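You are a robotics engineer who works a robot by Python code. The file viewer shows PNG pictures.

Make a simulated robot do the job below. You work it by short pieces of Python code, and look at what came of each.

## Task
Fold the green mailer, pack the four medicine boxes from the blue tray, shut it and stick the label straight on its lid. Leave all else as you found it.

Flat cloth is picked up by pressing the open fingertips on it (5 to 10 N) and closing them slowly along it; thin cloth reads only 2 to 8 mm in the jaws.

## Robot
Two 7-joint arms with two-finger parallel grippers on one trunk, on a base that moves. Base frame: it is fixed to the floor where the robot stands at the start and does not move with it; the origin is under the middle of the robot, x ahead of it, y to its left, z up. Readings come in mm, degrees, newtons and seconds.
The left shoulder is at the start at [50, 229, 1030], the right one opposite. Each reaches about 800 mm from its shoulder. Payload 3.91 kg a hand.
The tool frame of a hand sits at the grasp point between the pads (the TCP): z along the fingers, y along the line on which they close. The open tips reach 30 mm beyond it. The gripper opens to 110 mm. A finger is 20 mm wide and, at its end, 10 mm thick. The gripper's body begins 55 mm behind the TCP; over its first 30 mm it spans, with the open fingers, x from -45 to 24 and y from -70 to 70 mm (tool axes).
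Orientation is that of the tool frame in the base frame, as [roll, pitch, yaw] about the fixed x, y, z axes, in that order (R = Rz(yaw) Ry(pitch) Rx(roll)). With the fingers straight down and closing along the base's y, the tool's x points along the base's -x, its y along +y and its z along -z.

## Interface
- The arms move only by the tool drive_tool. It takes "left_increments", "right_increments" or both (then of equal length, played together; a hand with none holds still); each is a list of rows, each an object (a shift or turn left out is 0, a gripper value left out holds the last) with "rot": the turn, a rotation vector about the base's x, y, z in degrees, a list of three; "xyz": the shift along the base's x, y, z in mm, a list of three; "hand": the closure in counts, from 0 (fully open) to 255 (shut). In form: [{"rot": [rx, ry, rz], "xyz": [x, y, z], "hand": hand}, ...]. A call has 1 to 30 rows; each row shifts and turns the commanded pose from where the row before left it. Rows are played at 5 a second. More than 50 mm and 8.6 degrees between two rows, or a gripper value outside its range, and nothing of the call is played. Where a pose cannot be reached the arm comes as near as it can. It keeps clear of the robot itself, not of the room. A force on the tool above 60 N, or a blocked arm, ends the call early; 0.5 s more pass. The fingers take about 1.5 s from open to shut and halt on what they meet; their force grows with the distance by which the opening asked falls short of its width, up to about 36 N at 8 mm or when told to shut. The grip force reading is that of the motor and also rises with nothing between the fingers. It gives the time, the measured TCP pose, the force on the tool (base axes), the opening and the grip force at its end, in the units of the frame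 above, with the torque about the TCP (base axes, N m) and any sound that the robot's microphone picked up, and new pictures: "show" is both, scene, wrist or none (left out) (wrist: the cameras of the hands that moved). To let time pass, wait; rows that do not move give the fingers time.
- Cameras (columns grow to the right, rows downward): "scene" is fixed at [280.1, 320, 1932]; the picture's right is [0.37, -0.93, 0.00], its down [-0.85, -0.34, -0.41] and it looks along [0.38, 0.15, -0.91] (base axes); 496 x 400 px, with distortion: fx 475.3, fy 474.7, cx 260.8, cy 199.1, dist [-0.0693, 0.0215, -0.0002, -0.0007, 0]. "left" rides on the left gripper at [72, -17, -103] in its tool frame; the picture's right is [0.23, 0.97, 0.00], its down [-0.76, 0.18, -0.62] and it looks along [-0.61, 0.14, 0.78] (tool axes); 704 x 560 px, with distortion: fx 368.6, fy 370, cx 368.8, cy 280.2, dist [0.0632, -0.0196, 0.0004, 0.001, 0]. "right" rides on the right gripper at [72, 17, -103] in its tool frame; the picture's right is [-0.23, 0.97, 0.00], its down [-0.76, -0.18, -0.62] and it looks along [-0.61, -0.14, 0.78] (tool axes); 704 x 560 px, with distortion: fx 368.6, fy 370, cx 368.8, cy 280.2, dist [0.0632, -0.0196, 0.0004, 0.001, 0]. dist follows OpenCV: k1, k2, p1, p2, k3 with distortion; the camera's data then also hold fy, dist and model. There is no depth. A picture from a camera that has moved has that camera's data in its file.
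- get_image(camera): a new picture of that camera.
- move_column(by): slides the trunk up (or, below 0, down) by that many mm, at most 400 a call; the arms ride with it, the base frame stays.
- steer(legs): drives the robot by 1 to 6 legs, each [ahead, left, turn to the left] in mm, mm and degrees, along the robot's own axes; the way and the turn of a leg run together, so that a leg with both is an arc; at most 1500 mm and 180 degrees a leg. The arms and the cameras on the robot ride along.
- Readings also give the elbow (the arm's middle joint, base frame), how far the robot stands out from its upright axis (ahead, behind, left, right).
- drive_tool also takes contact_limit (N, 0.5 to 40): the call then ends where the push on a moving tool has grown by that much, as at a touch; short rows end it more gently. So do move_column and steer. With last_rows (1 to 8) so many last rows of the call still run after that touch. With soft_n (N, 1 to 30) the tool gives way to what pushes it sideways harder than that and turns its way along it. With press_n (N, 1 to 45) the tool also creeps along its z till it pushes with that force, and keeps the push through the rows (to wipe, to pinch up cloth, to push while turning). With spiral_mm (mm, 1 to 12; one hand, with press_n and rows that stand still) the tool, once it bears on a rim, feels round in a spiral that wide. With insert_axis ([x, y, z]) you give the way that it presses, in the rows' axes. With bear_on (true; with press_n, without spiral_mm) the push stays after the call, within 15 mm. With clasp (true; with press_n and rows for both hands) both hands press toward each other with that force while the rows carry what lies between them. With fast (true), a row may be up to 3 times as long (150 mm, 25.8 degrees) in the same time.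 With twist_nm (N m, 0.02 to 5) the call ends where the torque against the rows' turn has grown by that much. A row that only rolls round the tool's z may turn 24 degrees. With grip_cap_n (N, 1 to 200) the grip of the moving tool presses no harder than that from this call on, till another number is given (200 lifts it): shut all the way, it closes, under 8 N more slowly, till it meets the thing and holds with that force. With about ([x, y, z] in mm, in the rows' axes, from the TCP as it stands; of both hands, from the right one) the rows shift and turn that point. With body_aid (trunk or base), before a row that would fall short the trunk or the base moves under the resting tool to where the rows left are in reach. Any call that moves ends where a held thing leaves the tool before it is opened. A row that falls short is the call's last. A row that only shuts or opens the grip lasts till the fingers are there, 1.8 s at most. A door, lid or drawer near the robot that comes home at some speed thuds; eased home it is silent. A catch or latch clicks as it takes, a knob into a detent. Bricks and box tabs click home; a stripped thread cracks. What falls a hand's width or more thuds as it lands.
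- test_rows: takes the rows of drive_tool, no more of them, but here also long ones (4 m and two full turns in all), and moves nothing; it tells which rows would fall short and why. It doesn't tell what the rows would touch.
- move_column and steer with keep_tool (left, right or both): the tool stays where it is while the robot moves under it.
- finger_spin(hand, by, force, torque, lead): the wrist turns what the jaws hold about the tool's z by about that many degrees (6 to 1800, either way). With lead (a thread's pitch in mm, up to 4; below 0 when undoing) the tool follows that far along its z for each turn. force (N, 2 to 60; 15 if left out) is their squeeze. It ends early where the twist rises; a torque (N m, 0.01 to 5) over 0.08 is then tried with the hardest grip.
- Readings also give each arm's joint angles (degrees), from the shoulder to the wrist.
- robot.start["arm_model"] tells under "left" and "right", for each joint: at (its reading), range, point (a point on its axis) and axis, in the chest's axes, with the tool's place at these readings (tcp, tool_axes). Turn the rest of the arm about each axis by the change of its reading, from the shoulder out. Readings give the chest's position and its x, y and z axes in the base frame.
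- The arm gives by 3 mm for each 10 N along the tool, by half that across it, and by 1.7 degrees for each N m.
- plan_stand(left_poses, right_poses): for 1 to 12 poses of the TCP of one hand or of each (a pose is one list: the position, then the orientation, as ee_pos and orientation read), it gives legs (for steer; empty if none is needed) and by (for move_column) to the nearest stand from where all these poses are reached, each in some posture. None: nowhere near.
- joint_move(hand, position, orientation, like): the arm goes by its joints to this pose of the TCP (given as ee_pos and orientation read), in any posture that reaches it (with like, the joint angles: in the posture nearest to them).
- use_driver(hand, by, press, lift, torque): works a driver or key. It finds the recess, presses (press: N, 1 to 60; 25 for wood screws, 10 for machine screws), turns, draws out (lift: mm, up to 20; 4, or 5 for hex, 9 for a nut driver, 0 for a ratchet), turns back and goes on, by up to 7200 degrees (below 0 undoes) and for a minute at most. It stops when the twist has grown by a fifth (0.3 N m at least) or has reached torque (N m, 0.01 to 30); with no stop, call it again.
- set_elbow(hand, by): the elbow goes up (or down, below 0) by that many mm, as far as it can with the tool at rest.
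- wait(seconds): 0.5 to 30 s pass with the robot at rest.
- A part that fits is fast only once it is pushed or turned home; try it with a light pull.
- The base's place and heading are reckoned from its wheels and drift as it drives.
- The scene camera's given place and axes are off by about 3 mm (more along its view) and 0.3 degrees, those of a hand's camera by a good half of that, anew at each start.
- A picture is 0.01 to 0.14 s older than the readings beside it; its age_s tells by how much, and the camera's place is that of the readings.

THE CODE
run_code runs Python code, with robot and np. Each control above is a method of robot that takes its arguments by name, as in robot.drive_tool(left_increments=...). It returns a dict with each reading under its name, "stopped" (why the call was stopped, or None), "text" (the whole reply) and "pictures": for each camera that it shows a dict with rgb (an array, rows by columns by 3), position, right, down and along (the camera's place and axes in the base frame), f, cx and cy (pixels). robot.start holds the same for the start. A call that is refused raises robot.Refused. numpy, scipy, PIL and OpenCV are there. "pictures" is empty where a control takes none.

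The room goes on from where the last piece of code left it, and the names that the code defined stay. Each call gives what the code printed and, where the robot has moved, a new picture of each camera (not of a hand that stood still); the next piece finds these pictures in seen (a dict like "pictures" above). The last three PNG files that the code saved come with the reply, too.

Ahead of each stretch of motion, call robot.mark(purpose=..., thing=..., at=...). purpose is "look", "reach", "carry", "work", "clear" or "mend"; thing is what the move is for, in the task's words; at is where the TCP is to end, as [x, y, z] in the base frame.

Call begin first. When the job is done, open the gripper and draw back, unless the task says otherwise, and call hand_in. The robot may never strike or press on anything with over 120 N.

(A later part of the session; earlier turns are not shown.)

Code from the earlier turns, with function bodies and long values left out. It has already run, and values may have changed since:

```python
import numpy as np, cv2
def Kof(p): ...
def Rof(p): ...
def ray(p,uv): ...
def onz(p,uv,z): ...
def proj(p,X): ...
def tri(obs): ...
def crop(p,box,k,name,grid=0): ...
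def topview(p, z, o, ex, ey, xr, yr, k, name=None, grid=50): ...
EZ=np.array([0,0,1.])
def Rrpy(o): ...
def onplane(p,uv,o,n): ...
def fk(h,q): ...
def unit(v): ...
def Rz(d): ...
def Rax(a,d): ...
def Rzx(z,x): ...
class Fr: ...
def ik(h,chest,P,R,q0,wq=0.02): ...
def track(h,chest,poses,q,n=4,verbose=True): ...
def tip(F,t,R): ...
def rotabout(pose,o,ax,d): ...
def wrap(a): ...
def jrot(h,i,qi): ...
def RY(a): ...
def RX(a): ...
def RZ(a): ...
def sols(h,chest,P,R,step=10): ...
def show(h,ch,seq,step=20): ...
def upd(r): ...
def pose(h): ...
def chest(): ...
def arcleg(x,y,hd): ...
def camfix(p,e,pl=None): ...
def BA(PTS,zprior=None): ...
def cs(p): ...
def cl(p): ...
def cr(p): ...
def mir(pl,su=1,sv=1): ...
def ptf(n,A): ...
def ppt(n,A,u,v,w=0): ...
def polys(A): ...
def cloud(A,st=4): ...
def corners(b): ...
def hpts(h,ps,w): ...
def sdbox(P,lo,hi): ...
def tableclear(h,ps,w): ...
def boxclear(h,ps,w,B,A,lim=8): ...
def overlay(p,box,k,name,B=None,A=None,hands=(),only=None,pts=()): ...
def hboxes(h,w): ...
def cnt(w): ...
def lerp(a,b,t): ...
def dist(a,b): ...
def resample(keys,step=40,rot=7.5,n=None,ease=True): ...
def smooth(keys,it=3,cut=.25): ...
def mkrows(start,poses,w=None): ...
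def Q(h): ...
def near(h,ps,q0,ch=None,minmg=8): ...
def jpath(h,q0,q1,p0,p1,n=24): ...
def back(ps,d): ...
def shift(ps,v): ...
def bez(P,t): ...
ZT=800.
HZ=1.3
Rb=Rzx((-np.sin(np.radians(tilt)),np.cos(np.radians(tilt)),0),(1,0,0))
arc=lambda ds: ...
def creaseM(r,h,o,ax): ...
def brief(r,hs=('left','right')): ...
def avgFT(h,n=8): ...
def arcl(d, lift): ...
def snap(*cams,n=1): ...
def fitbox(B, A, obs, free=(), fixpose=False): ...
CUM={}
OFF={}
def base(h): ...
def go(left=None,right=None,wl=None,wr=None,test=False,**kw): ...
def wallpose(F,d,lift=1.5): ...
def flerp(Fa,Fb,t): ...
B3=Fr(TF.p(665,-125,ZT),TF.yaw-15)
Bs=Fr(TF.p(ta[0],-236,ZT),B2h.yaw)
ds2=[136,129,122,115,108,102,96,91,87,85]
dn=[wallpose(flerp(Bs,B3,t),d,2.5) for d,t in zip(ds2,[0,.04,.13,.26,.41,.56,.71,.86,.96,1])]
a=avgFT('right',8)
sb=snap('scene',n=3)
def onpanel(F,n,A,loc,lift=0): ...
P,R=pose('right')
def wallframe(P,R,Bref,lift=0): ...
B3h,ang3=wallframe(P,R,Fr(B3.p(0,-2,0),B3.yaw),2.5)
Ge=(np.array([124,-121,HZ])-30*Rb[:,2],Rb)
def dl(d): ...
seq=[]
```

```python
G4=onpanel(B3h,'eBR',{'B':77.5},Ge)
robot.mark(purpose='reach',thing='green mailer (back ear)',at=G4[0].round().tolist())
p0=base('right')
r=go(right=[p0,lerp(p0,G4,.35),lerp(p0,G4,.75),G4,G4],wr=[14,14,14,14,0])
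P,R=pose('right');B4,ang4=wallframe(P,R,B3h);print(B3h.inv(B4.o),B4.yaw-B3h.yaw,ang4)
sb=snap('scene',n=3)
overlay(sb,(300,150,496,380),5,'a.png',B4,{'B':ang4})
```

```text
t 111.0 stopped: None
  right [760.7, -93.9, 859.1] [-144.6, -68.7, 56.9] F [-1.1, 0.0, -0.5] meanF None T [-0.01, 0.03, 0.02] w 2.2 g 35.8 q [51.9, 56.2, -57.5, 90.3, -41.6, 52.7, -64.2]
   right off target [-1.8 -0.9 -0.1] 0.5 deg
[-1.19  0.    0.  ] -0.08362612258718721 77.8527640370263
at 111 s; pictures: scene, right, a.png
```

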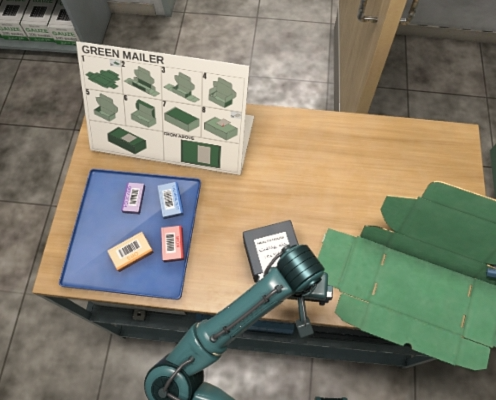

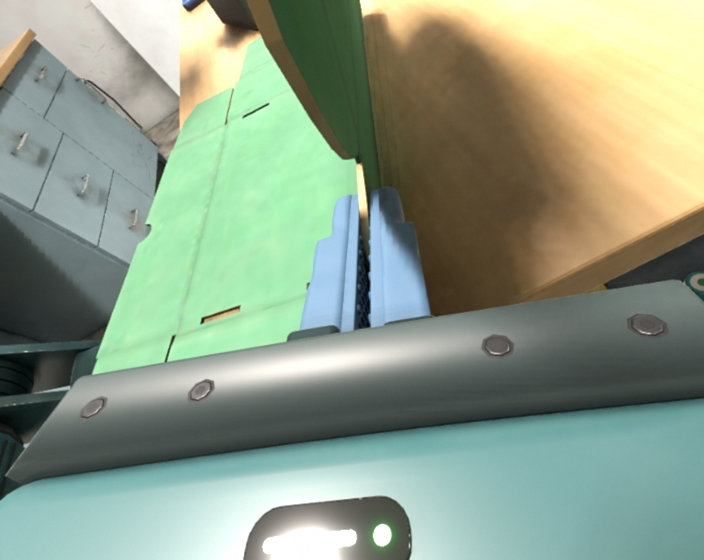

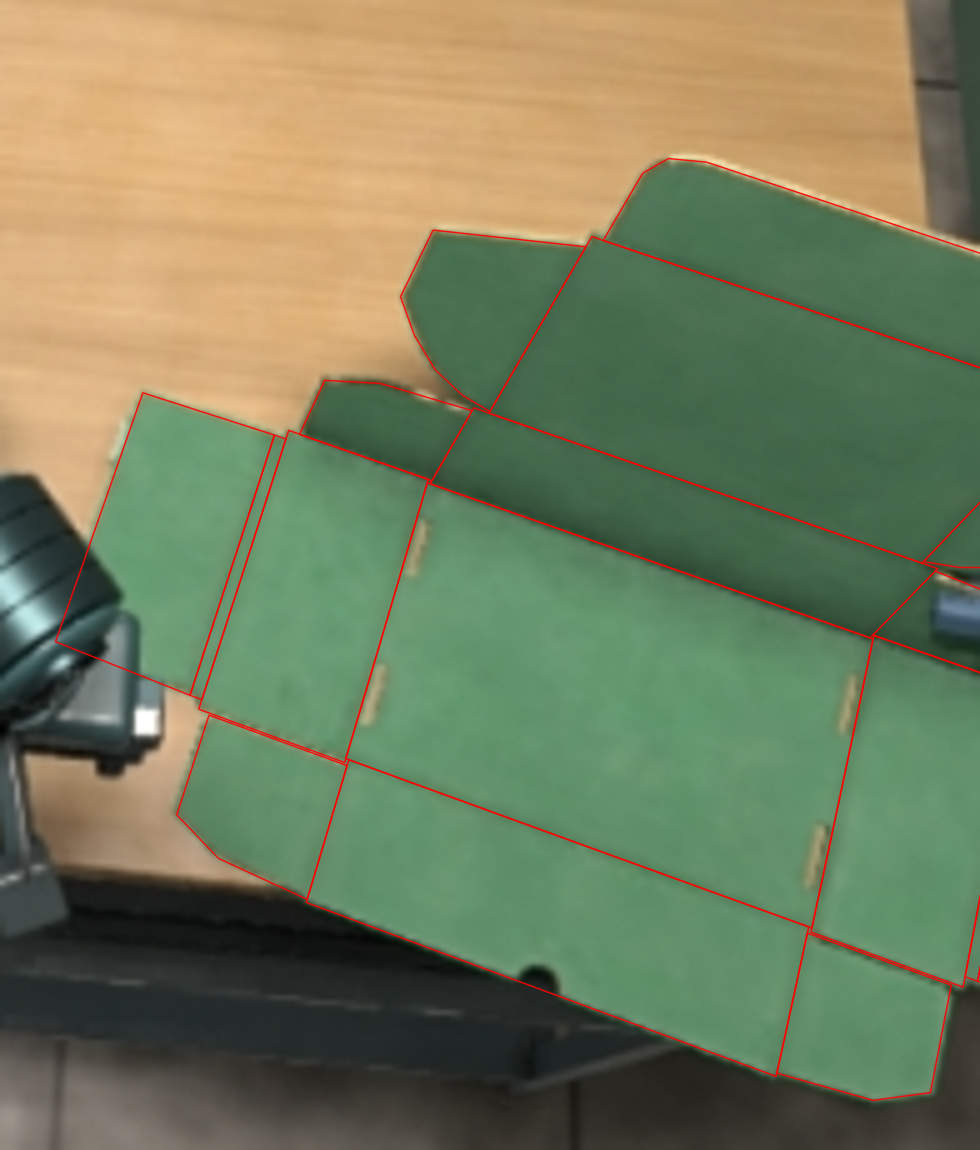

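```python
Rp,tp=ptf('eBR',{'B':ang4});Ge2=(Rp.T@(B4.inv(P)-tp),Rp.T@B4.R.T@R);print(Ge2[0],Ge[0])
def earpose(d,lift=1.2): return onpanel(B4,'eBR',{'B':d,'eBR':dl(d)},Ge2,lift)
up=resample([base('right')]+[earpose(d) for d in np.arange(80,138.1,2)],40,8,ease=False)
up2=resample([earpose(d) for d in np.arange(138,150.1,2)],40,4,ease=False)
robot.mark(purpose='work',thing='green mailer (set the back wall crease)',at=up2[-1][0].round().tolist())
r=go(right=up)
if not r['stopped'] and np.linalg.norm(r['right_wrist_force'])<8:
    r=go(right=up2,contact_limit=6)
a=avgFT('right',3);print(creaseM(a,'right',B4.p(74,0,HZ),B4.d(0,-1,0)))
sb=snap('scene',n=3)
overlay(sb,(300,150,496,380),5,'a.png',B4,{'B':150,'eBR':-29})
```

```text
[ 133.12 -150.25    1.3 ] [ 133.27 -149.53    1.3 ]
t 113.2 stopped: None
  right [714.5, -91.3, 852.9] [123.9, -33.7, 161.3] F [0.4, 1.6, 1.9] meanF None T [0.09, 0.21, -0.09] w 2.1 g 35.6 q [46.2, 60.6, -51.5, 106.0, -62.1, 49.1, -107.2]
   right off target [0.7 0.1 0.2] 0.5 deg
t 114.9 stopped: stopped in row 4 (right hand): the force on the tool changed by as much as was asked; the commanded pose now lies on the row's line, as far along as the tool got
  right [710.5, -88.3, 855.6] [126.3, -26.0, 164.6] F [-0.1, 0.2, 2.1] meanF None T [0.12, 0.29, -0.08] w 2.2 g 36.0 q [49.1, 60.1, -52.6, 107.3, -67.5, 52.3, -108.9]
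  >> stopped in row 4 (right hand): the force on the tool changed by as much as was asked; the commanded pose now lies on the row's line, as far along as the tool got
   right off target [4.3 1.3 7.7] 5.6 deg
F [-0.44  0.92  1.4 ] [0.19 0.18 0.07] T [0.053, 0.27, -0.067] [0.009, 0.014, 0.04] 116.5
-0.2987356895758752
at 117 s; pictures: scene, right, a.png
```

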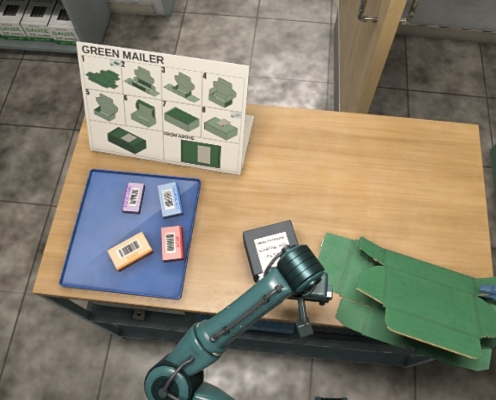

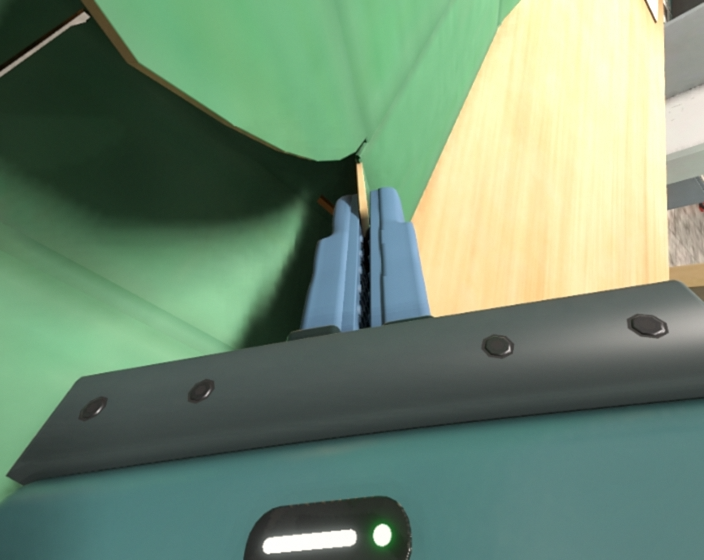

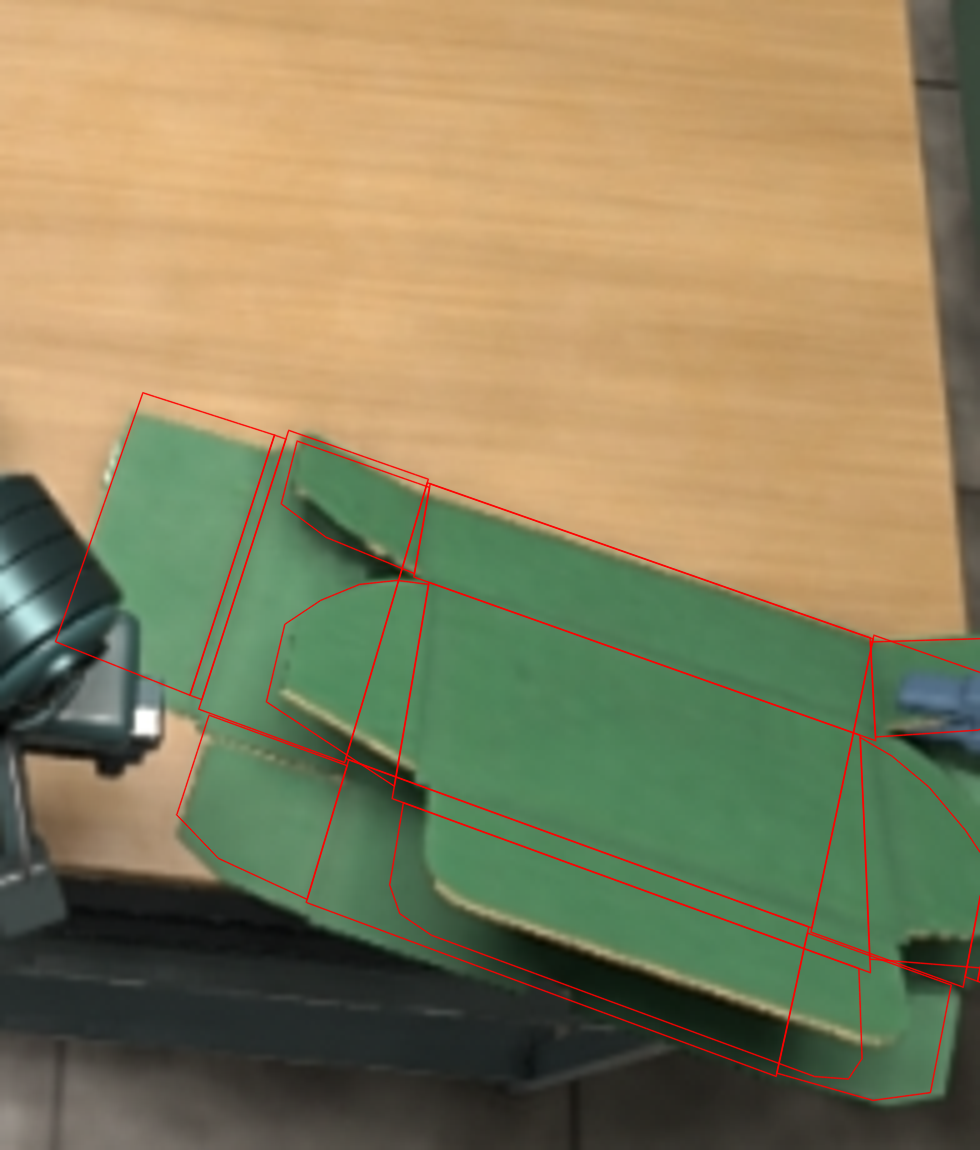

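```python
def px(X,Y,box,k): return (box[0]+X/k-.5,box[1]+Y/k-.5)
bx=(300,150);f=lambda X,Y:px(X,Y,bx,5)
obs=[(sb,'iL',69,262,f(136,411)),(sb,'eFL',-128,181.5,f(177,833)),(sb,'eFR',-128,-181.5,f(945,1094)),(sb,'eFR',-140.5,-157,f(884,1105)),
(sb,'dL',261,166.5,f(281,690)),(sb,'dL',283,105,f(412,771)),(sb,'dR',283,-105,f(900,940))]
B5,A5=fitbox(B4,{'B':146},obs,['B'])
P,R=pose('right')
for d in (142,144,146,148): print(d,dist((P,R),earpose(d)))
```

```text
shift [-3.91 -1.87] yaw 1.29 {'B': 144.7} res [ 0.2 -0.3  0.8  0.2 -1.   0.3 -0.2 -0.1 -0.   0.6  0.5  0.3 -0.3 -0.8]
142 (np.float64(4.207340025195833), np.float64(4.055782545791256))
144 (np.float64(4.2775340314572485), np.float64(1.7833828737827158))
146 (np.float64(4.750870162712328), np.float64(1.9708302353649996))
148 (np.float64(6.5920260712463685), np.float64(3.6166868553008302))
at 117 s; pictures: none, as the robot has not moved
```

```python
p0=pose('right');ax=B5.p(74,0,HZ+3.5)
more=[rotabout(p0,ax,B5.d(0,-1,0),d) for d in (2,4,6)]
r=go(right=more,contact_limit=6)
a=avgFT('right',3);print(creaseM(a,'right',ax,B5.d(0,-1,0)))
sb=snap('scene',n=3)
overlay(sb,(300,150,496,380),5,'a.png',B5,{'B':150,'eBR':-29})
```

```text
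t 117.9 stopped: stopped in row 3 (right hand): the force on the tool changed by as much as was asked; the commanded pose now lies on the row's line, as far along as the tool got
  right [708.1, -89.7, 852.4] [124.4, -22.5, 165.1] F [-0.9, 1.3, 2.8] meanF None T [0.05, 0.42, -0.02] w 2.6 g 36.5 q [47.4, 61.4, -52.2, 109.6, -69.3, 48.8, -110.7]
  >> stopped in row 3 (right hand): the force on the tool changed by as much as was asked; the commanded pose now lies on the row's line, as far along as the tool got
   right off target [ 2.6 -1.1  1.3] 2.4 deg
F [-1.08  0.37  2.58] [0.3  0.06 0.1 ] T [0.107, 0.42, 0.06] [0.024, 0.029, 0.024] 119.4
-0.4684765070029661
at 119 s; pictures: scene, right, a.png
```

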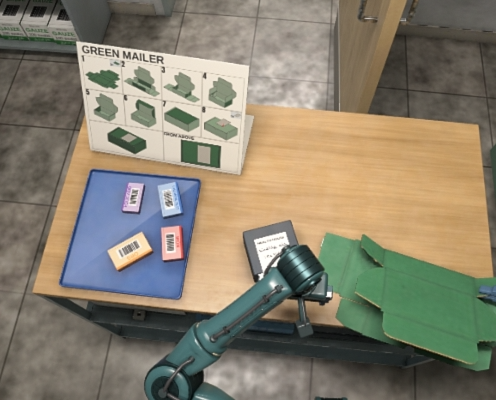

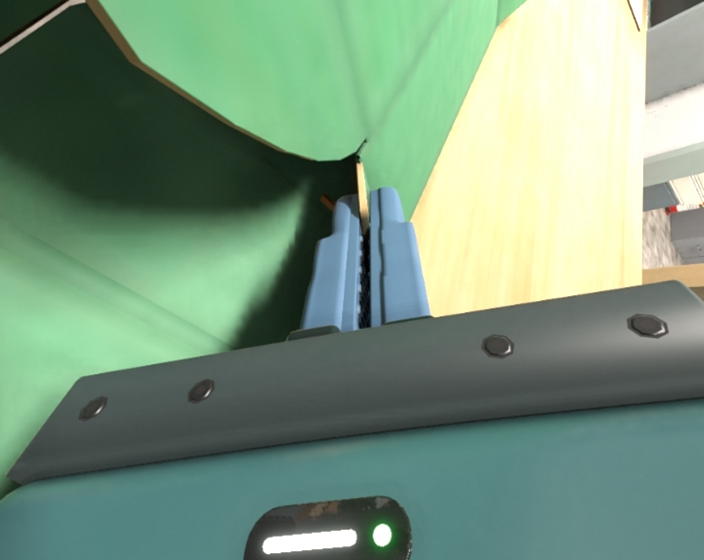

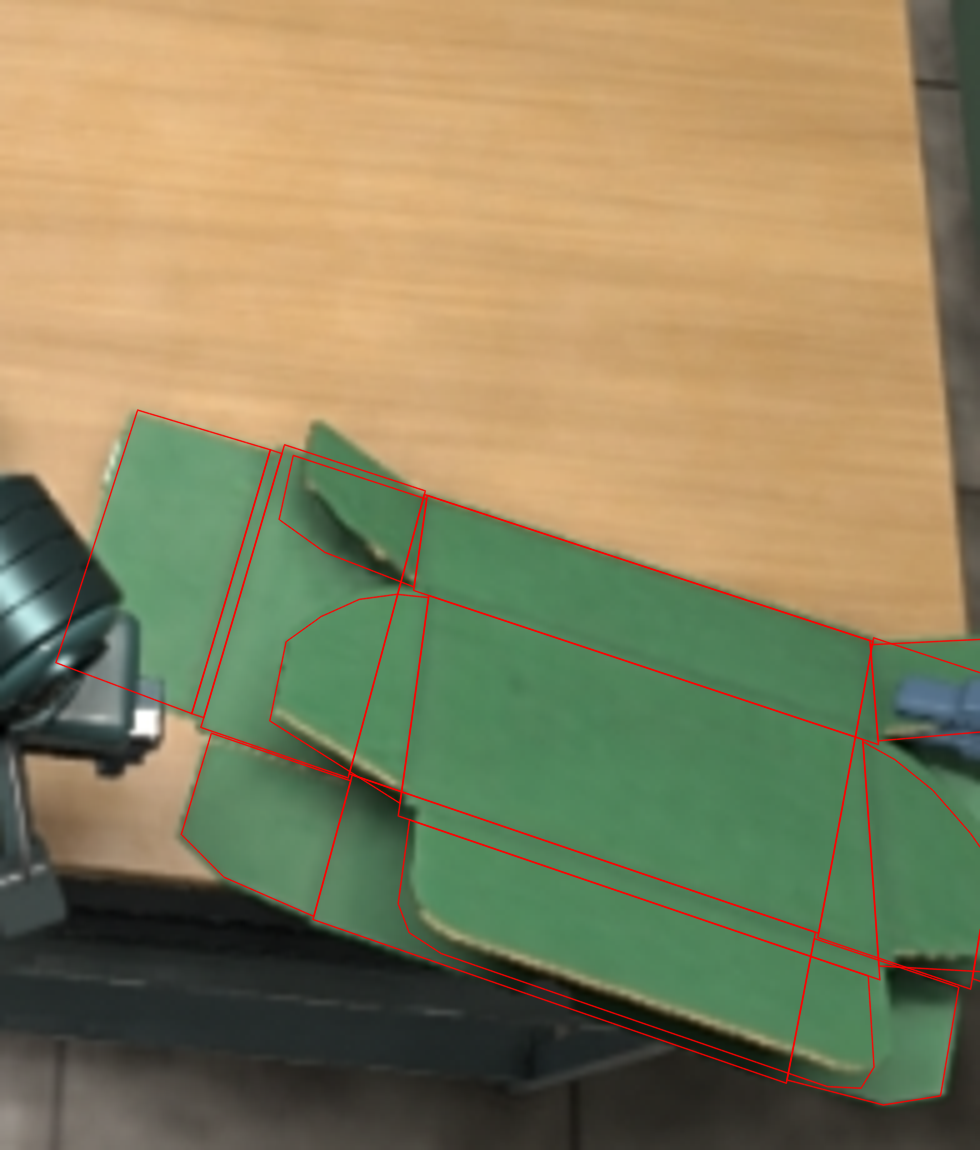

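```python
ch=chest()
for tilt in (18,30):
  RbF=Rzx((np.sin(np.radians(tilt)),np.cos(np.radians(tilt)),0),(-1,0,0))
  GeF=(np.array([-122,-121,HZ])-30*RbF[:,2],RbF)
  print('tilt',tilt)
  for d in (0,30,60,90,120,148):
    A={'B':85,'F':d,'eFR':dl(d)};ps=onpanel(B5,'eFR',A,GeF)
    print(d,'wrist',ch.inv(ps[0]-190*ps[1][:,2]).round(0),round(tableclear('right',ps,2.5)),[x for x in boxclear('right',ps,2.5,B5,A,10) if 'eFR' not in x and '/F' not in x])
    for sw,q,mg,el in sols('right',ch,*ps,step=30):
        if -120<=sw<=-30: print('       ',sw,q.round(0),round(mg),el.round(0))
```

```text
tilt 18
0 wrist [ 200. -284. -231.] 38 []
        -120 [  73.   71. -134.  133. -106.  -41. -120.] 11 [ 154. -518.  -47.]
        -120 [  73.   71. -134.  133.   74.   41.   60.] 11 [ 154. -518.  -47.]
        -90 [ -13.   69.  -39.  133. -148.  -18.  -85.] 11 [  37. -513. -124.]
        -90 [-13.  69. -39. 133.  32.  18.  95.] 11 [  37. -513. -124.]
        -90 [ 167.  111.  141.  133. -148.  -18.  -85.] 3 [  37. -513. -124.]
        -90 [167. 111. 141. 133.  32.  18.  95.] 3 [  37. -513. -124.]
        -60 [-32.  44.  -9. 133. 124. -25.  -5.] 11 [ -55. -441. -202.]
        -30 [-34.  17.   5. 133. 100. -51.  11.] 11 [ -97. -319. -258.]
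        -30 [ -34.   17.    5.  133.  -80.   51. -169.] 3 [ -97. -319. -258.]
30 wrist [ 215. -288. -173.] 39 []
        -90 [-12.  74. -30. 140.   4.   5. 161.] 4 [  47. -525.  -95.]
        -60 [-28.  47.  -4. 140.  95. -29.  62.] 4 [ -33. -456. -195.]
        -60 [ -28.   47.   -4.  140.  -85.   29. -118.] 4 [ -33. -456. -195.]
        -30 [-27.  20.   7. 140.  86. -57.  62.] 4 [ -66. -336. -268.]
        -30 [ -27.   20.    7.  140.  -94.   57. -118.] 4 [ -66. -336. -268.]
60 wrist [ 257. -298. -131.] 40 []
        -120 [ -56.  110.   17.  138. -109.  -19.  -37.] 6 [ 155. -518.   48.]
        -120 [-56. 110.  17. 138.  71.  19. 143.] 6 [ 155. -518.   48.]
        -90 [  7.  78. -36. 138. 122. -13.  85.] 6 [  75. -530.  -71.]
        -90 [  7.  78. -36. 138. -58.  13. -95.] 6 [  75. -530.  -71.]
        -60 [-15.  52.  -4. 138.  94. -40. 104.] 6 [  19. -472. -191.]
        -60 [-15.  52.  -4. 138. -86.  40. -76.] 6 [  19. -472. -191.]
        -30 [-14.  24.   8. 138.  85. -69. 104.] 6 [   2. -359. -278.]
        -30 [-14.  24.   8. 138. -95.  69. -76.] 6 [   2. -359. -278.]
90 wrist [ 313. -311. -115.] 40 []
        -120 [ -55.  114.   23.  129. -149.  -23.   39.] 11 [ 171. -509.   61.]
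        -120 [ -55.  114.   23.  129.   31.   23. -141.] 11 [ 171. -509.   61.]
        -90 [ 38.  77. -59. 129. 137. -27. 106.] 15 [ 111. -527.  -62.]
        -90 [ 38.  77. -59. 129. -43.  27. -74.] 15 [ 111. -527.  -62.]
        -60 [  1.  54. -10. 129. 106. -51. 129.] 15 [  73. -478. -184.]
        -60 [  1.  54. -10. 129. -74.  51. -51.] 15 [  73. -478. -184.]
        -30 [ -1.  27.   5. 129.  92. -78. 134.] 15 [  66. -374. -274.]
        -30 [ -1.  27.   5. 129. -88.  78. -46.] 15 [  66. -374. -274.]
120 wrist [ 348. -318. -118.] 30 []
        -120 [ -61.  117.   29.  122. -159.  -29.   81.] 5 [ 187. -502.   58.]
        -120 [-61. 117.  29. 122.  21.  29. -99.] 5 [ 187. -502.   58.]
        -90 [ 49.  74. -69. 122. 141. -33. 134.] 22 [ 134. -522.  -62.]
        -90 [ 49.  74. -69. 122. -39.  33. -46.] 22 [ 134. -522.  -62.]
        -60 [ 10.  54. -16. 122. 111. -55. 156.] 16 [ 100. -476. -182.]
        -60 [ 10.  54. -16. 122. -69.  55. -24.] 22 [ 100. -476. -182.]
        -30 [  5.  28.   2. 122.  94. -81. 162.] 10 [  95. -376. -270.]
        -30 [  5.  28.   2. 122. -86.  81. -18.] 22 [  95. -376. -270.]
148 wrist [ 361. -295.  -80.] 18 []
        -120 [-55. 121.  31. 123.  -9.  19. -31.] 11 [ 199. -489.   83.]
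        -90 [  68.   71.  -81.  123.  115.  -36. -164.] 8 [ 161. -516.  -42.]
        -90 [ 68.  71. -81. 123. -65.  36.  16.] 21 [ 161. -516.  -42.]
        -60 [  22.   54.  -24.  123.   95.  -62. -155.] 17 [ 137. -476. -167.]
        -60 [ 22.  54. -24. 123. -85.  62.  25.] 21 [ 137. -476. -167.]
        -30 [  14.   29.   -3.  123.   82.  -89. -156.] 16 [ 134. -379. -259.]
        -30 [ 14.  29.  -3. 123. -98.  89.  24.] 21 [ 134. -379. -259.]
tilt 30
0 wrist [ 164. -256. -231.] 39 []
        -120 [  69.   66. -138.  137.  -87.  -55. -142.] 7 [ 176. -506.  -64.]
        -120 [  69.   66. -138.  137.   93.   55.   38.] 7 [ 176. -506.  -64.]
        -90 [  -6.   69.  -54.  137.  -99.  -27. -139.] 7 [  48. -513. -126.]
        -90 [ -6.  69. -54. 137.  81.  27.  41.] 7 [  48. -513. -126.]
        -60 [-36.  46. -16. 137. 157.  -7. -44.] 7 [ -64. -448. -189.]
        -60 [-36.  46. -16. 137. -23.   7. 136.] 7 [ -64. -448. -189.]
        -30 [-41.  19.  -1. 137.  96. -32.   8.] 7 [-128. -328. -235.]
        -30 [ -41.   19.   -1.  137.  -84.   32. -172.] 0 [-128. -328. -235.]
30 wrist [ 184. -261. -152.] 40 []
60 wrist [ 241. -275.  -94.] 41 []
90 wrist [ 317. -293.  -73.] 41 []
        -120 [ -46.  118.   22.  132.    3.   15. -106.] 12 [ 173. -499.   91.]
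        -90 [ 61.  77. -75. 132. 113. -32. 136.] 12 [ 131. -526.  -39.]
        -90 [ 61.  77. -75. 132. -67.  32. -44.] 12 [ 131. -526.  -39.]
        -60 [ 12.  56. -16. 132.  95. -59. 146.] 12 [ 105. -483. -170.]
        -60 [ 12.  56. -16. 132. -85.  59. -34.] 12 [ 105. -483. -170.]
        -30 [  7.  29.   1. 132.  83. -86. 145.] 12 [ 104. -381. -266.]
        -30 [  7.  29.   1. 132. -97.  86. -35.] 12 [ 104. -381. -266.]
120 wrist [ 375. -306.  -83.] 31 []
        -120 [-56. 121.  32. 119.  -1.  31. -72.] 10 [ 200. -489.   79.]
        -90 [ 67.  71. -80. 119. 132. -43. 148.] 24 [ 163. -515.  -43.]
        -90 [ 67.  71. -80. 119. -48.  43. -32.] 25 [ 163. -515.  -43.]
        -60 [ 23.  54. -24. 119. 107. -66. 164.] 8 [ 141. -475. -166.]
        -60 [ 23.  54. -24. 119. -73.  66. -16.] 25 [ 141. -475. -166.]
        -30 [ 15.  29.  -3. 119.  92. -92. 168.] 4 [ 141. -380. -256.]
        -30 [ 15.  29.  -3. 119. -88.  92. -12.] 23 [ 141. -380. -256.]
148 wrist [ 404. -288.  -66.] 19 []
        -120 [ 121.   54. -143.  114.  163.  -35.  161.] 1 [ 222. -473.   86.]
        -120 [ 121.   54. -143.  114.  -17.   35.  -19.] 4 [ 222. -473.   86.]
        -120 [-59. 126.  37. 114. 163. -35. 161.] 1 [ 222. -473.   86.]
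        -120 [-59. 126.  37. 114. -17.  35. -19.] 7 [ 222. -473.   86.]
        -90 [  76.   65.  -86.  114.  124.  -50. -169.] 3 [ 195. -502.  -34.]
        -90 [ 76.  65. -86. 114. -56.  50.  11.] 30 [ 195. -502.  -34.]
        -60 [  35.   52.  -33.  114.  103.  -74. -157.] 15 [ 178. -466. -155.]
        -60 [ 35.  52. -33. 114. -77.  74.  23.] 30 [ 178. -466. -155.]
        -30 [  23.   29.   -8.  114.   87.  -99. -155.] 16 [ 177. -375. -243.]
        -30 [ 23.  29.  -8. 114. -93.  99.  25.] 16 [ 177. -375. -243.]
at 119 s; pictures: none, as the robot has not moved
```

```python
p0=pose('right')
ks=[p0]+[earpose(d,1.2+2.5*np.clip((d-110)/30,0,1)) for d in np.arange(144,84.9,-2)]+[earpose(85)]
dn=resample(ks,40,8)
robot.mark(purpose='work',thing='green mailer (ease the back wall to rest)',at=dn[-1][0].round().tolist())
r=go(right=dn)
out=back(earpose(85),75)
robot.mark(purpose='clear',thing='green mailer (back ear)',at=out[0].round().tolist())
p0=base('right')
r=go(right=[p0]+resample([p0,out],30,8),wr=30)
sb,rb=snap('scene','right',n=3)
overlay(sb,(300,150,496,380),5,'a.png',B4,{'B':85})
overlay(rb,(0,0,704,400),2,'b.png',B4,{'B':85})
```

```text
t 122.2 stopped: None
  right [753.4, -94.5, 859.7] [-165.4, -71.4, 77.1] F [-0.1, -1.0, 0.6] meanF None T [-0.1, 0.04, 0.03] w 2.4 g 35.6 q [48.3, 57.4, -53.4, 94.3, -45.6, 50.5, -68.0]
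   right off target [-0.  -0.5 -1.7] 0.8 deg
t 124.0 stopped: None
  right [756.2, -165.0, 885.8] [-165.6, -71.4, 76.9] F [0.3, -1.0, -0.2] meanF None T [0.03, -0.01, -0.03] w 30.3 g 0.0 q [45.4, 66.2, -47.8, 93.4, -38.4, 58.3, -72.3]
   right off target [0.3 0.4 1.8] 0.6 deg
at 124 s; pictures: scene, right, a.png, b.png
```

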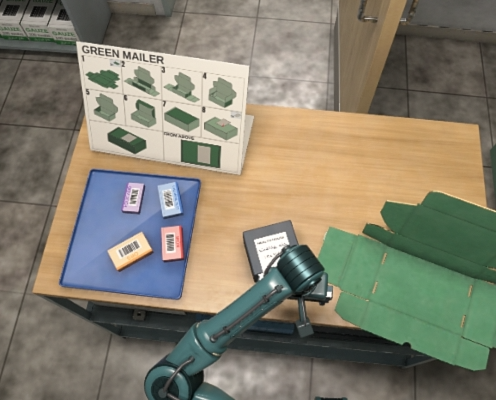

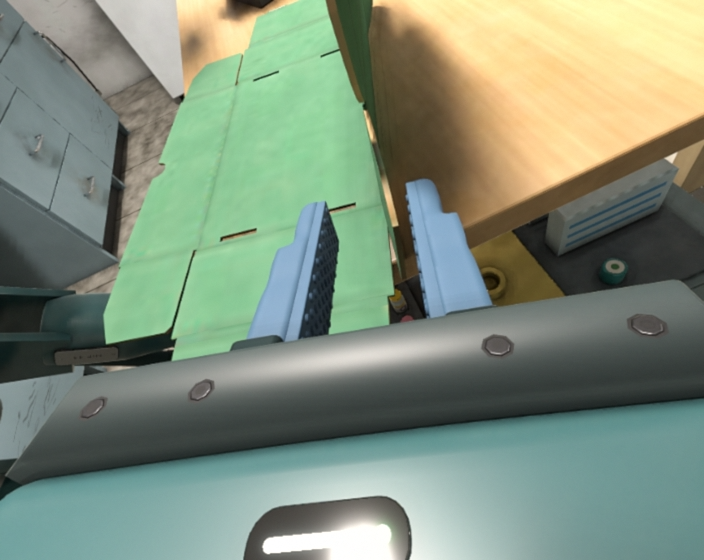

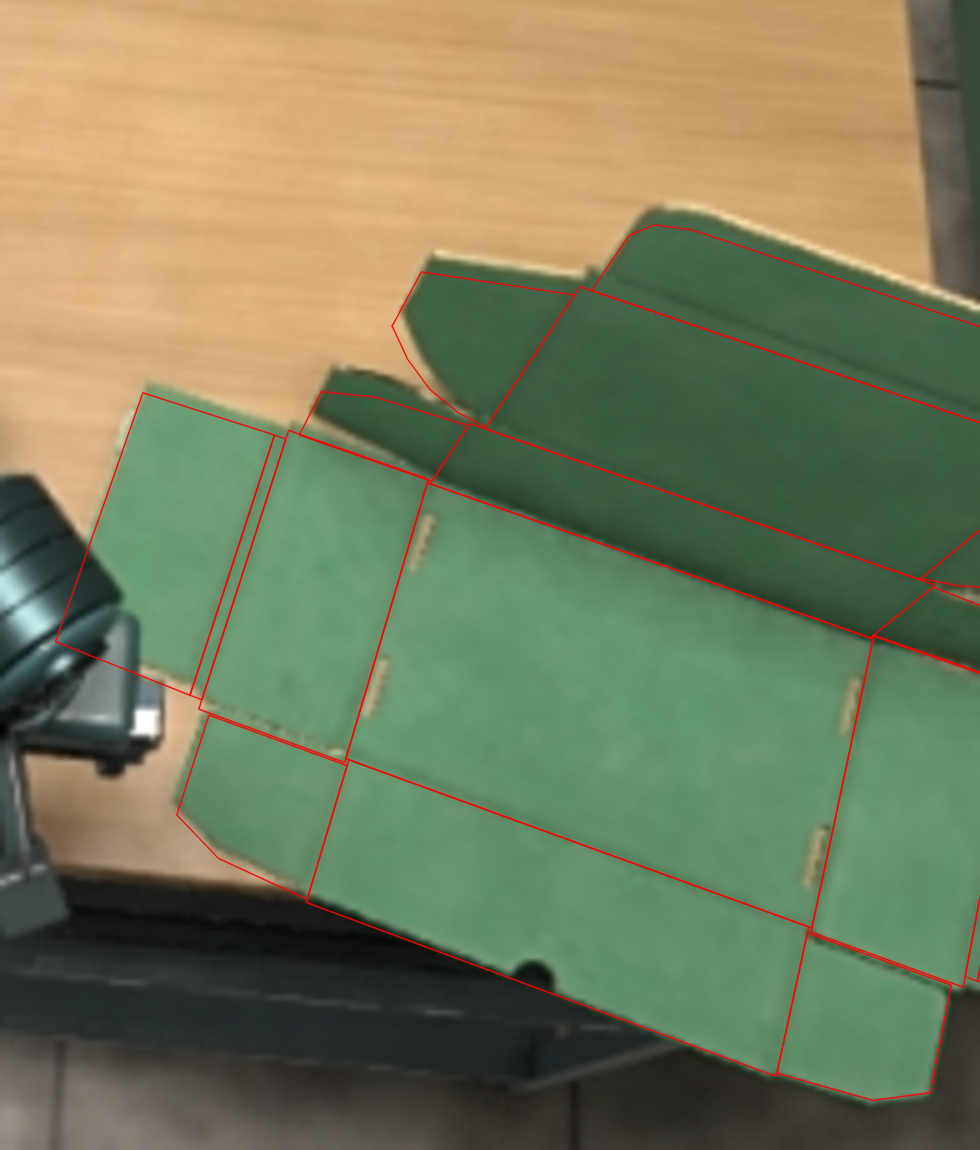

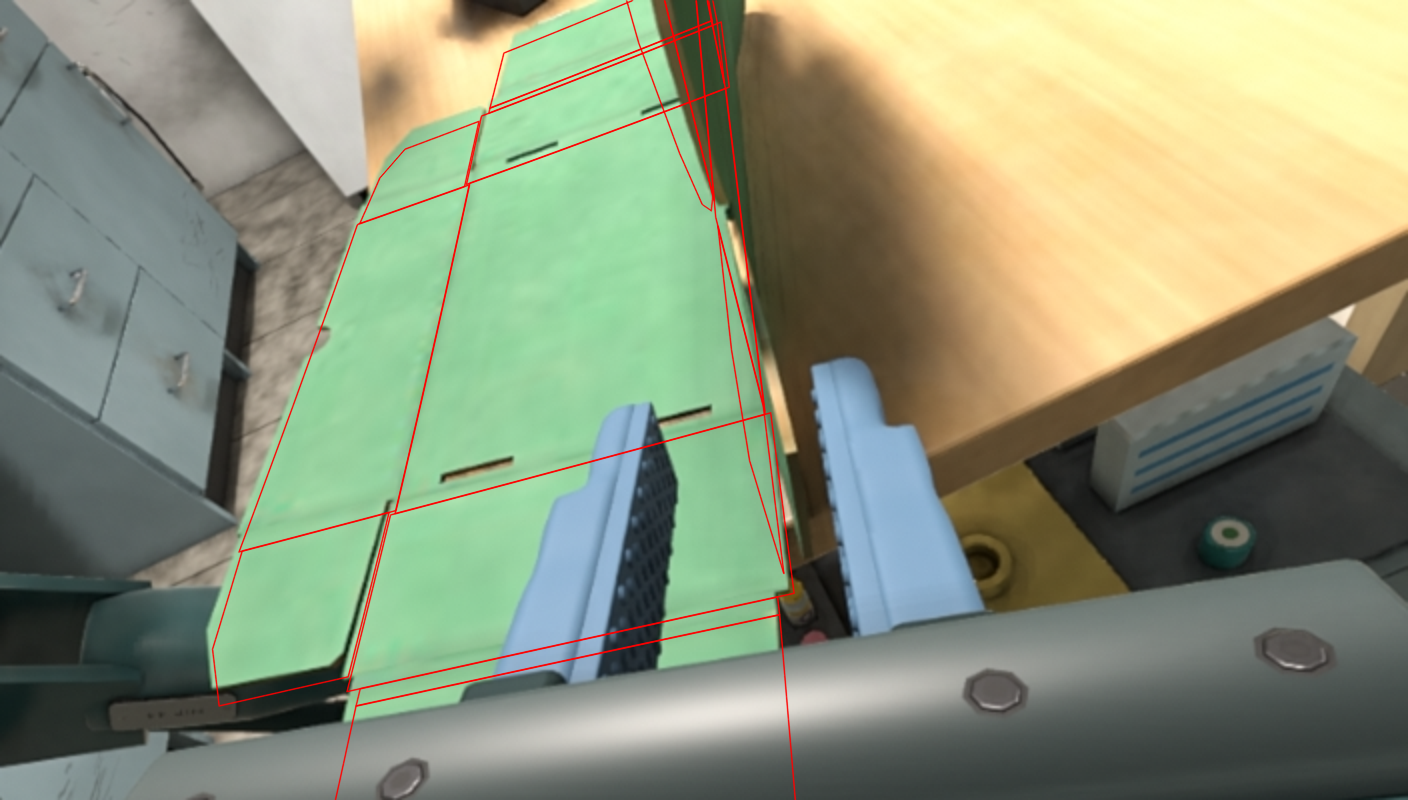

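```python
crop(rb,(90,0,420,380),3.6,'a.png',20)
crop(sb,(310,185,496,380),6.5,'b.png',10)
```

```text
at 124 s; pictures: a.png, b.png
```

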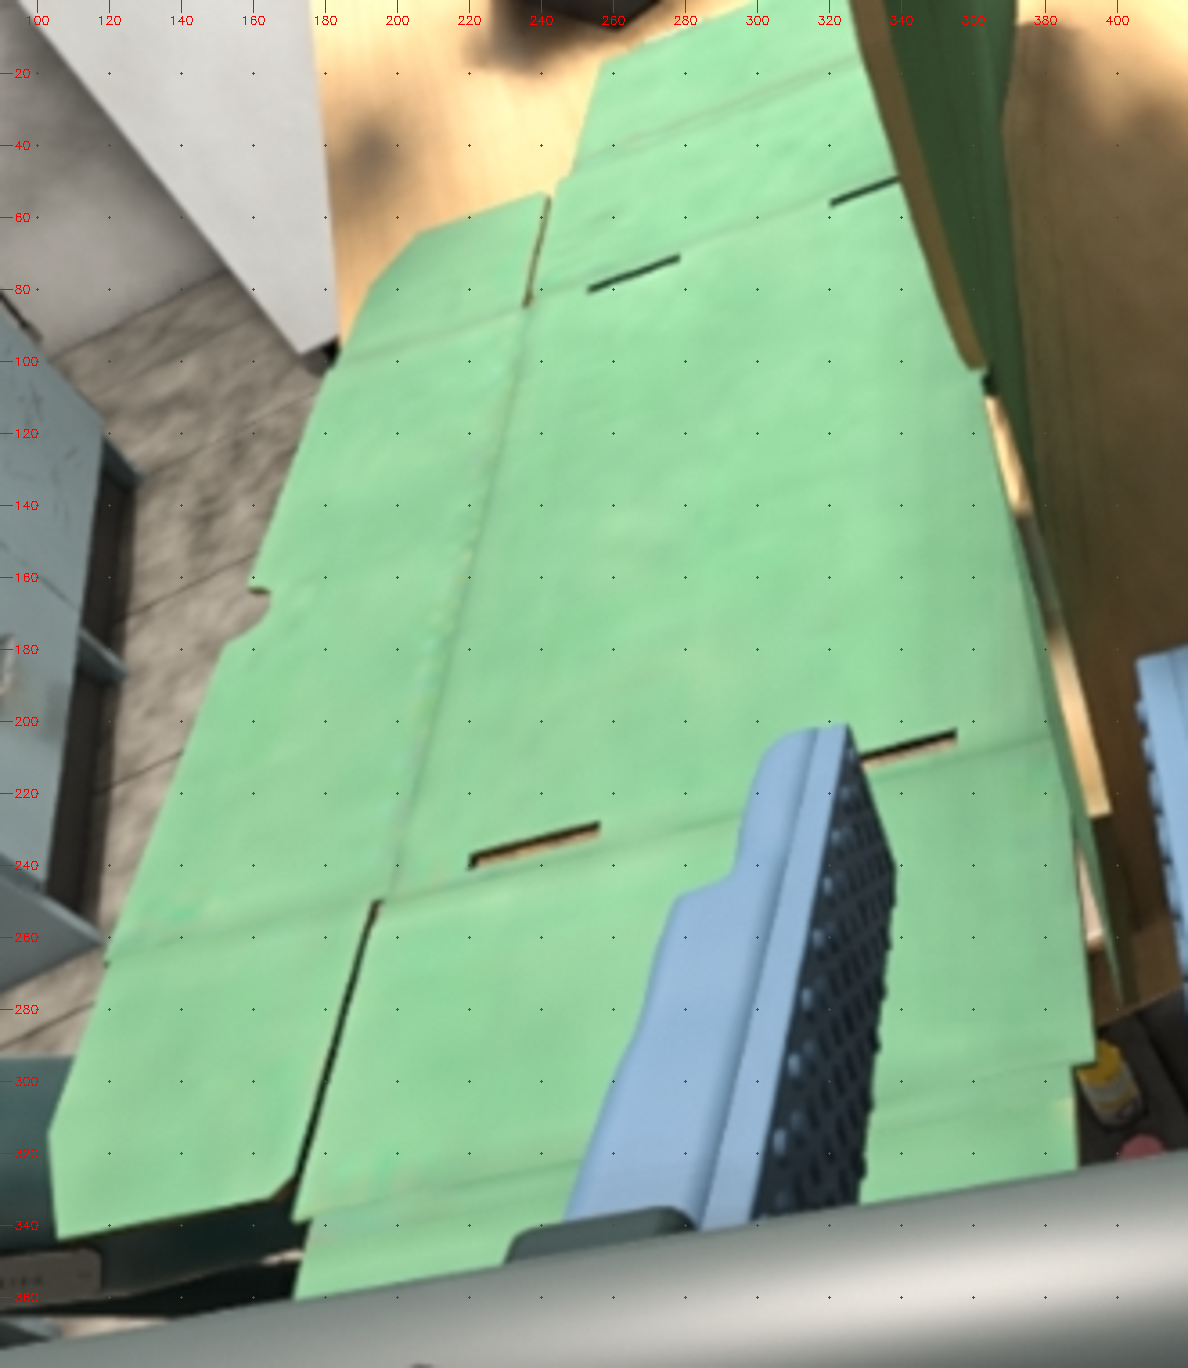

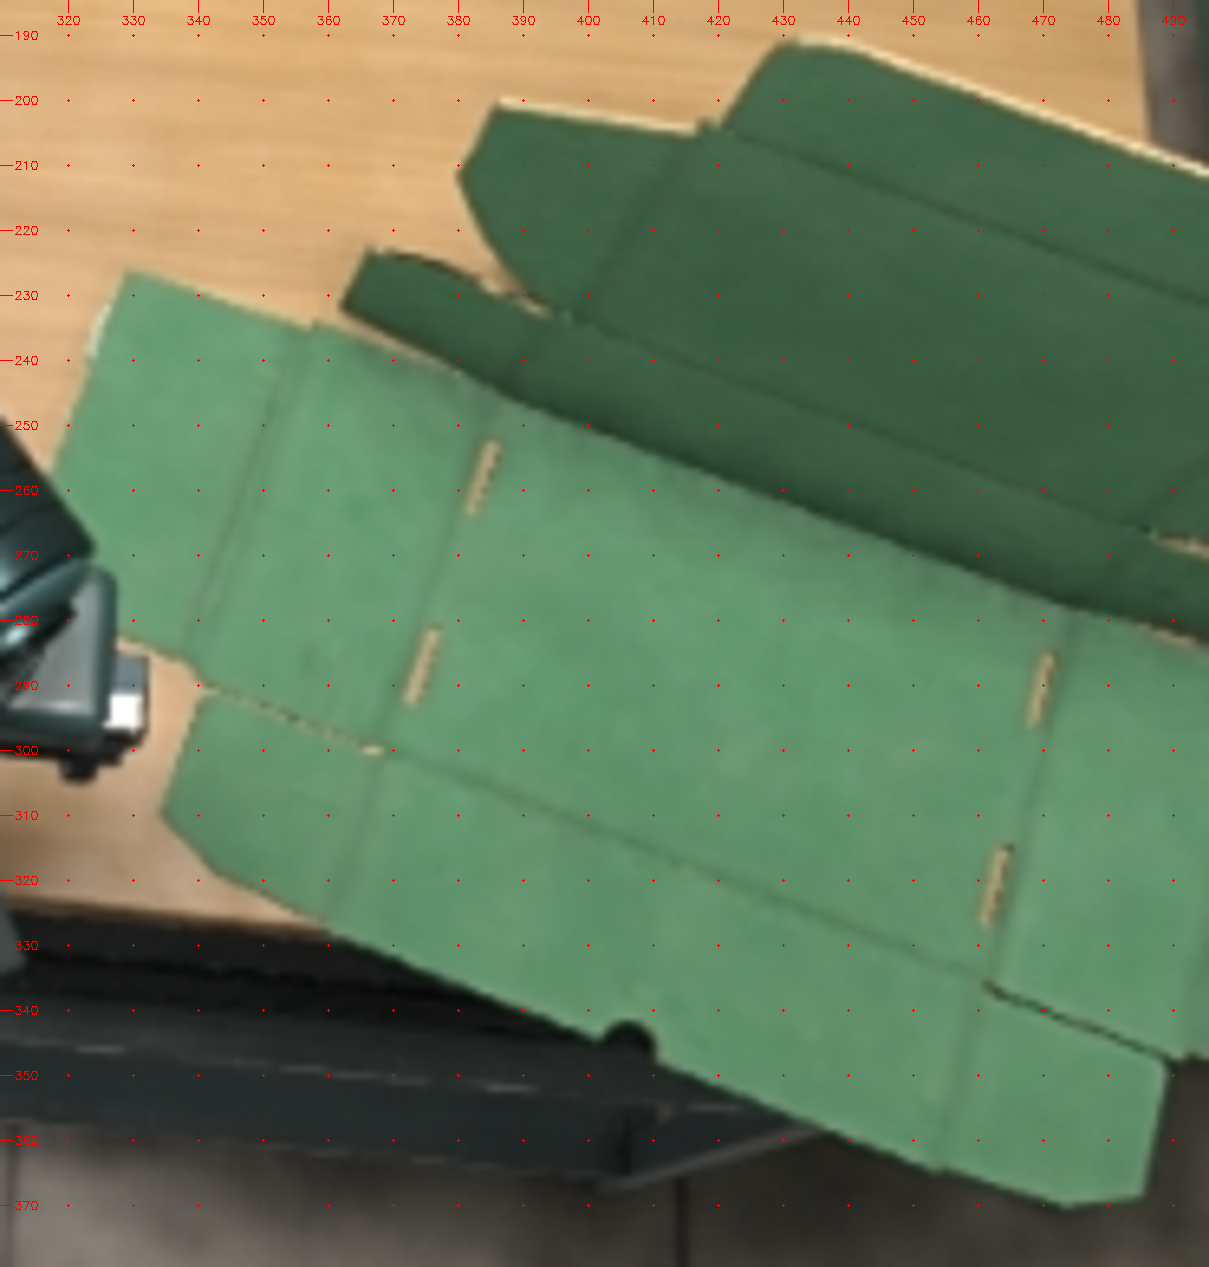

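```python
oR=[(rb,'base',55,-106.5,(355.3,202),1.3),(rb,'base',-23,-106.5,(256.3,227.7),1.3),(rb,'base',-55,-106.5,(220.7,237.2),1.3),
(rb,'base',23,111.5,(320.5,55.3),1.3),(rb,'base',-23,111.5,(278.5,70.3),1.3),(rb,'base',-55,111.5,(253.2,79.3),1.3),
(rb,'iL',-69,262,(256.5,16.5),1.3),(rb,'F',-145.5,11,(158.5,162.5),1.3),(rb,'F',-145.5,-112.5,(118.7,267),1.3),(rb,'eFR',-128,-181.5,(105.8,343.5),1.3),(rb,'eFL',-128,181.5,(205.5,64.5),1.3),(rb,'oR',76,-187,(394,294.5),1.3),(rb,'oR',-76,-187,(171,339),1.3)]
oS=[(sb,'iL',69,262,(329,226),1.3),(sb,'eFL',-128,181.5,(334,309.7),1.3),(sb,'eFR',-128,-181.5,(485.3,368.5),1.3),(sb,'eFR',-140.5,-157,(474,370.5),1.3),
(sb,'base',39,109,(383.8,258)),(sb,'base',-39,109,(374.4,287.2)),(sb,'base',39,-109,(469.7,290.3)),(sb,'base',-39,-109,(462.7,320.7)),
(sb,'dL',261,166.5,(386,200.3)),(sb,'lid',290.5,105,(417.5,203)),(sb,'eBL',128,181.5,(366.3,222.7))]
Br,_=fitbox(B4,{},oR)
Bsc,A=fitbox(B4,{'B':83,'eBL':-10},oS,['B','eBL'])
print(Br.inv(Bsc.o))
```

```text
shift [2.66 3.47] yaw -1.49 {} res [-0.9  0.5  0.8 -0.3 -0.7 -0.4 -0.3  2.4  1.8  1.7  0.5  2.   1.   3.7  1.5  2.7  1.3  0.   2.2 -0.7  1.8  3.4 -2.2 -1.1 -0.6 -1.8]
shift [ 0.96 -0.5 ] yaw -1.03 {'B': 83.0, 'eBL': -7.8} res [ 0.4  0.1  0.7  0.6 -0.5  0.1 -0.8 -0.6  0.1  0.3  0.4  0.  -0.  -0.1 -0.1 -0.2 -0.2 -0.1  0.   0.1  0.1  0.1]
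[-1.6  -4.01  0.  ]
at 124 s; pictures: none, as the robot has not moved
```

```python
B6=Fr(Bsc.p(.6,1.5,0),(Bsc.yaw+Br.yaw)/2);A6={'B':83,'eBL':-8,'eBR':-6}
def dirv(y,p): y,p=np.radians([y,p]);return np.array([np.cos(p)*np.sin(y),np.cos(p)*np.cos(y),-np.sin(p)])
def Rdir(y,p): return Rzx(dirv(y,p),dirv(y,p-90))
def tipset(w,jaw=0):
    o=[]
    for sg in ((1,-1) if jaw==0 else (jaw,)):
        for x in (-10,10):
            o+=[(x,sg*w/2,30),(x,sg*(w/2+6),30),(x,sg*(w/2+9.5),25)]
    return np.array(o,float)
def touch(F,n,A,uv,R,gap=0,w=0,jaw=0,side=-1):
    # fingertip against the outer (side=-1) or inner (+1) face of panel n at flat-layout point uv
    Rp,t=ptf(n,A);nin=Rp[:,2]*(-side);pt=Rp@np.array([uv[0],uv[1],HZ])+t-nin*(1.3+gap)
    S=tipset(w,jaw)@R.T;c=S.mean(0);d=((S-c)@nin).max()
    return F.pose(pt-nin*d-c,R)
def ip(x,xs,ys): return float(np.interp(x,xs,ys))
def fpush(d,F=None,gap=0):
    R=Rdir(ip(d,[-10,30,60,90,120,150],[16,25,35,40,42,42]),ip(d,[-10,20,60,90,120,150],[-3,-2,15,28,38,45]))
    return touch(F or B6,'F',{'F':d},(-131,-92),R,gap)
ch2=Fr(chest().o+[0,0,150],chest().yaw)
def best(h,ps,ch,lo=-110,hi=-30,sg=None):
    if h=='left': lo,hi=-hi,-lo
    o=[x for x in sols(h,ch,*ps,step=10) if lo<=x[0]<=hi and (sg is None or x[1][5]*sg>0)]
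    return (max(o,key=lambda x:x[2])[1].round(0),round(max(x[2] for x in o))) if o else None
for d in (-12,0,15,30,60,90,120,148):
    ps=fpush(d);A={**A6,'F':max(d,0),'eFR':dl(d)*.7}
    print(d,B6.inv(ps[0]),round(tableclear('right',ps,0)),boxclear('right',ps,0,B6,A,6),best('right',ps,ch2,sg=1))
RL=Rzx((0,0,-1),(-1,0,0))
HL=tip(B6,(12,58,2.6),RL)
print(best('left',HL,ch2,sg=-1),boxclear('left',HL,45,B6,{**A6,'F':150},20))
```

```text
-12 [-134.85 -119.2   -24.77] 31 ['body/eFR 5'] (array([ -23.,   19.,  -16.,   94.,  -50.,   47., -127.]), 42)
0 [-139.86 -118.88  -11.38] 35 ['f+/F 1', 'f-/F 1', 'F+/F 5', 'F-/F 3', 'f+/eFR 2', 'f-/eFR 2', 'F+/eFR 1', 'F-/eFR 1', 'body/eFR -0'] (array([ -26.,   20.,  -17.,   99.,  -48.,   42., -128.]), 40)
15 [-142.8  -118.32    2.65] 37 ['f+/F 1', 'f-/F 3', 'f+/eFR 3', 'f-/eFR 6', 'F+/eFR 2', 'F-/eFR 5', 'body/eFR 3'] (array([ -28.,   22.,  -19.,  104.,  -44.,   35., -131.]), 38)
30 [-142.2  -117.66   19.  ] 37 ['f+/F 1', 'f-/F 5', 'f+/eFR 4', 'F+/eFR 1', 'body/eFR 6'] (array([  36.,   52., -111.,  111.,   82.,   50.,  135.]), 33)
60 [-129.44 -114.42   51.5 ] 41 ['f+/F 1', 'F+/eFR 6'] (array([  56.,   48., -128.,  127.,  119.,   61.,  112.]), 17)
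90 [ -99.94 -111.16   71.6 ] 49 ['f+/F 0'] (array([  69.,   47., -128.,  134.,  149.,   62.,  102.]), 10)
120 [ -66.34 -108.59   71.51] 45 ['f+/F -0', 'f-/F 5'] None
148 [ -43.75 -107.01   58.7 ] 31 ['f+/F 1', 'f-/F 4'] None
(array([ 75.,  16., -97.,  75.,  78., -76.,  46.]), 39) ['f+/base 1', 'f-/base 1', 'f+/F 15', 'f-/F 15', 'F+/F 12', 'F-/F 12']
at 124 s; pictures: none, as the robot has not moved
```

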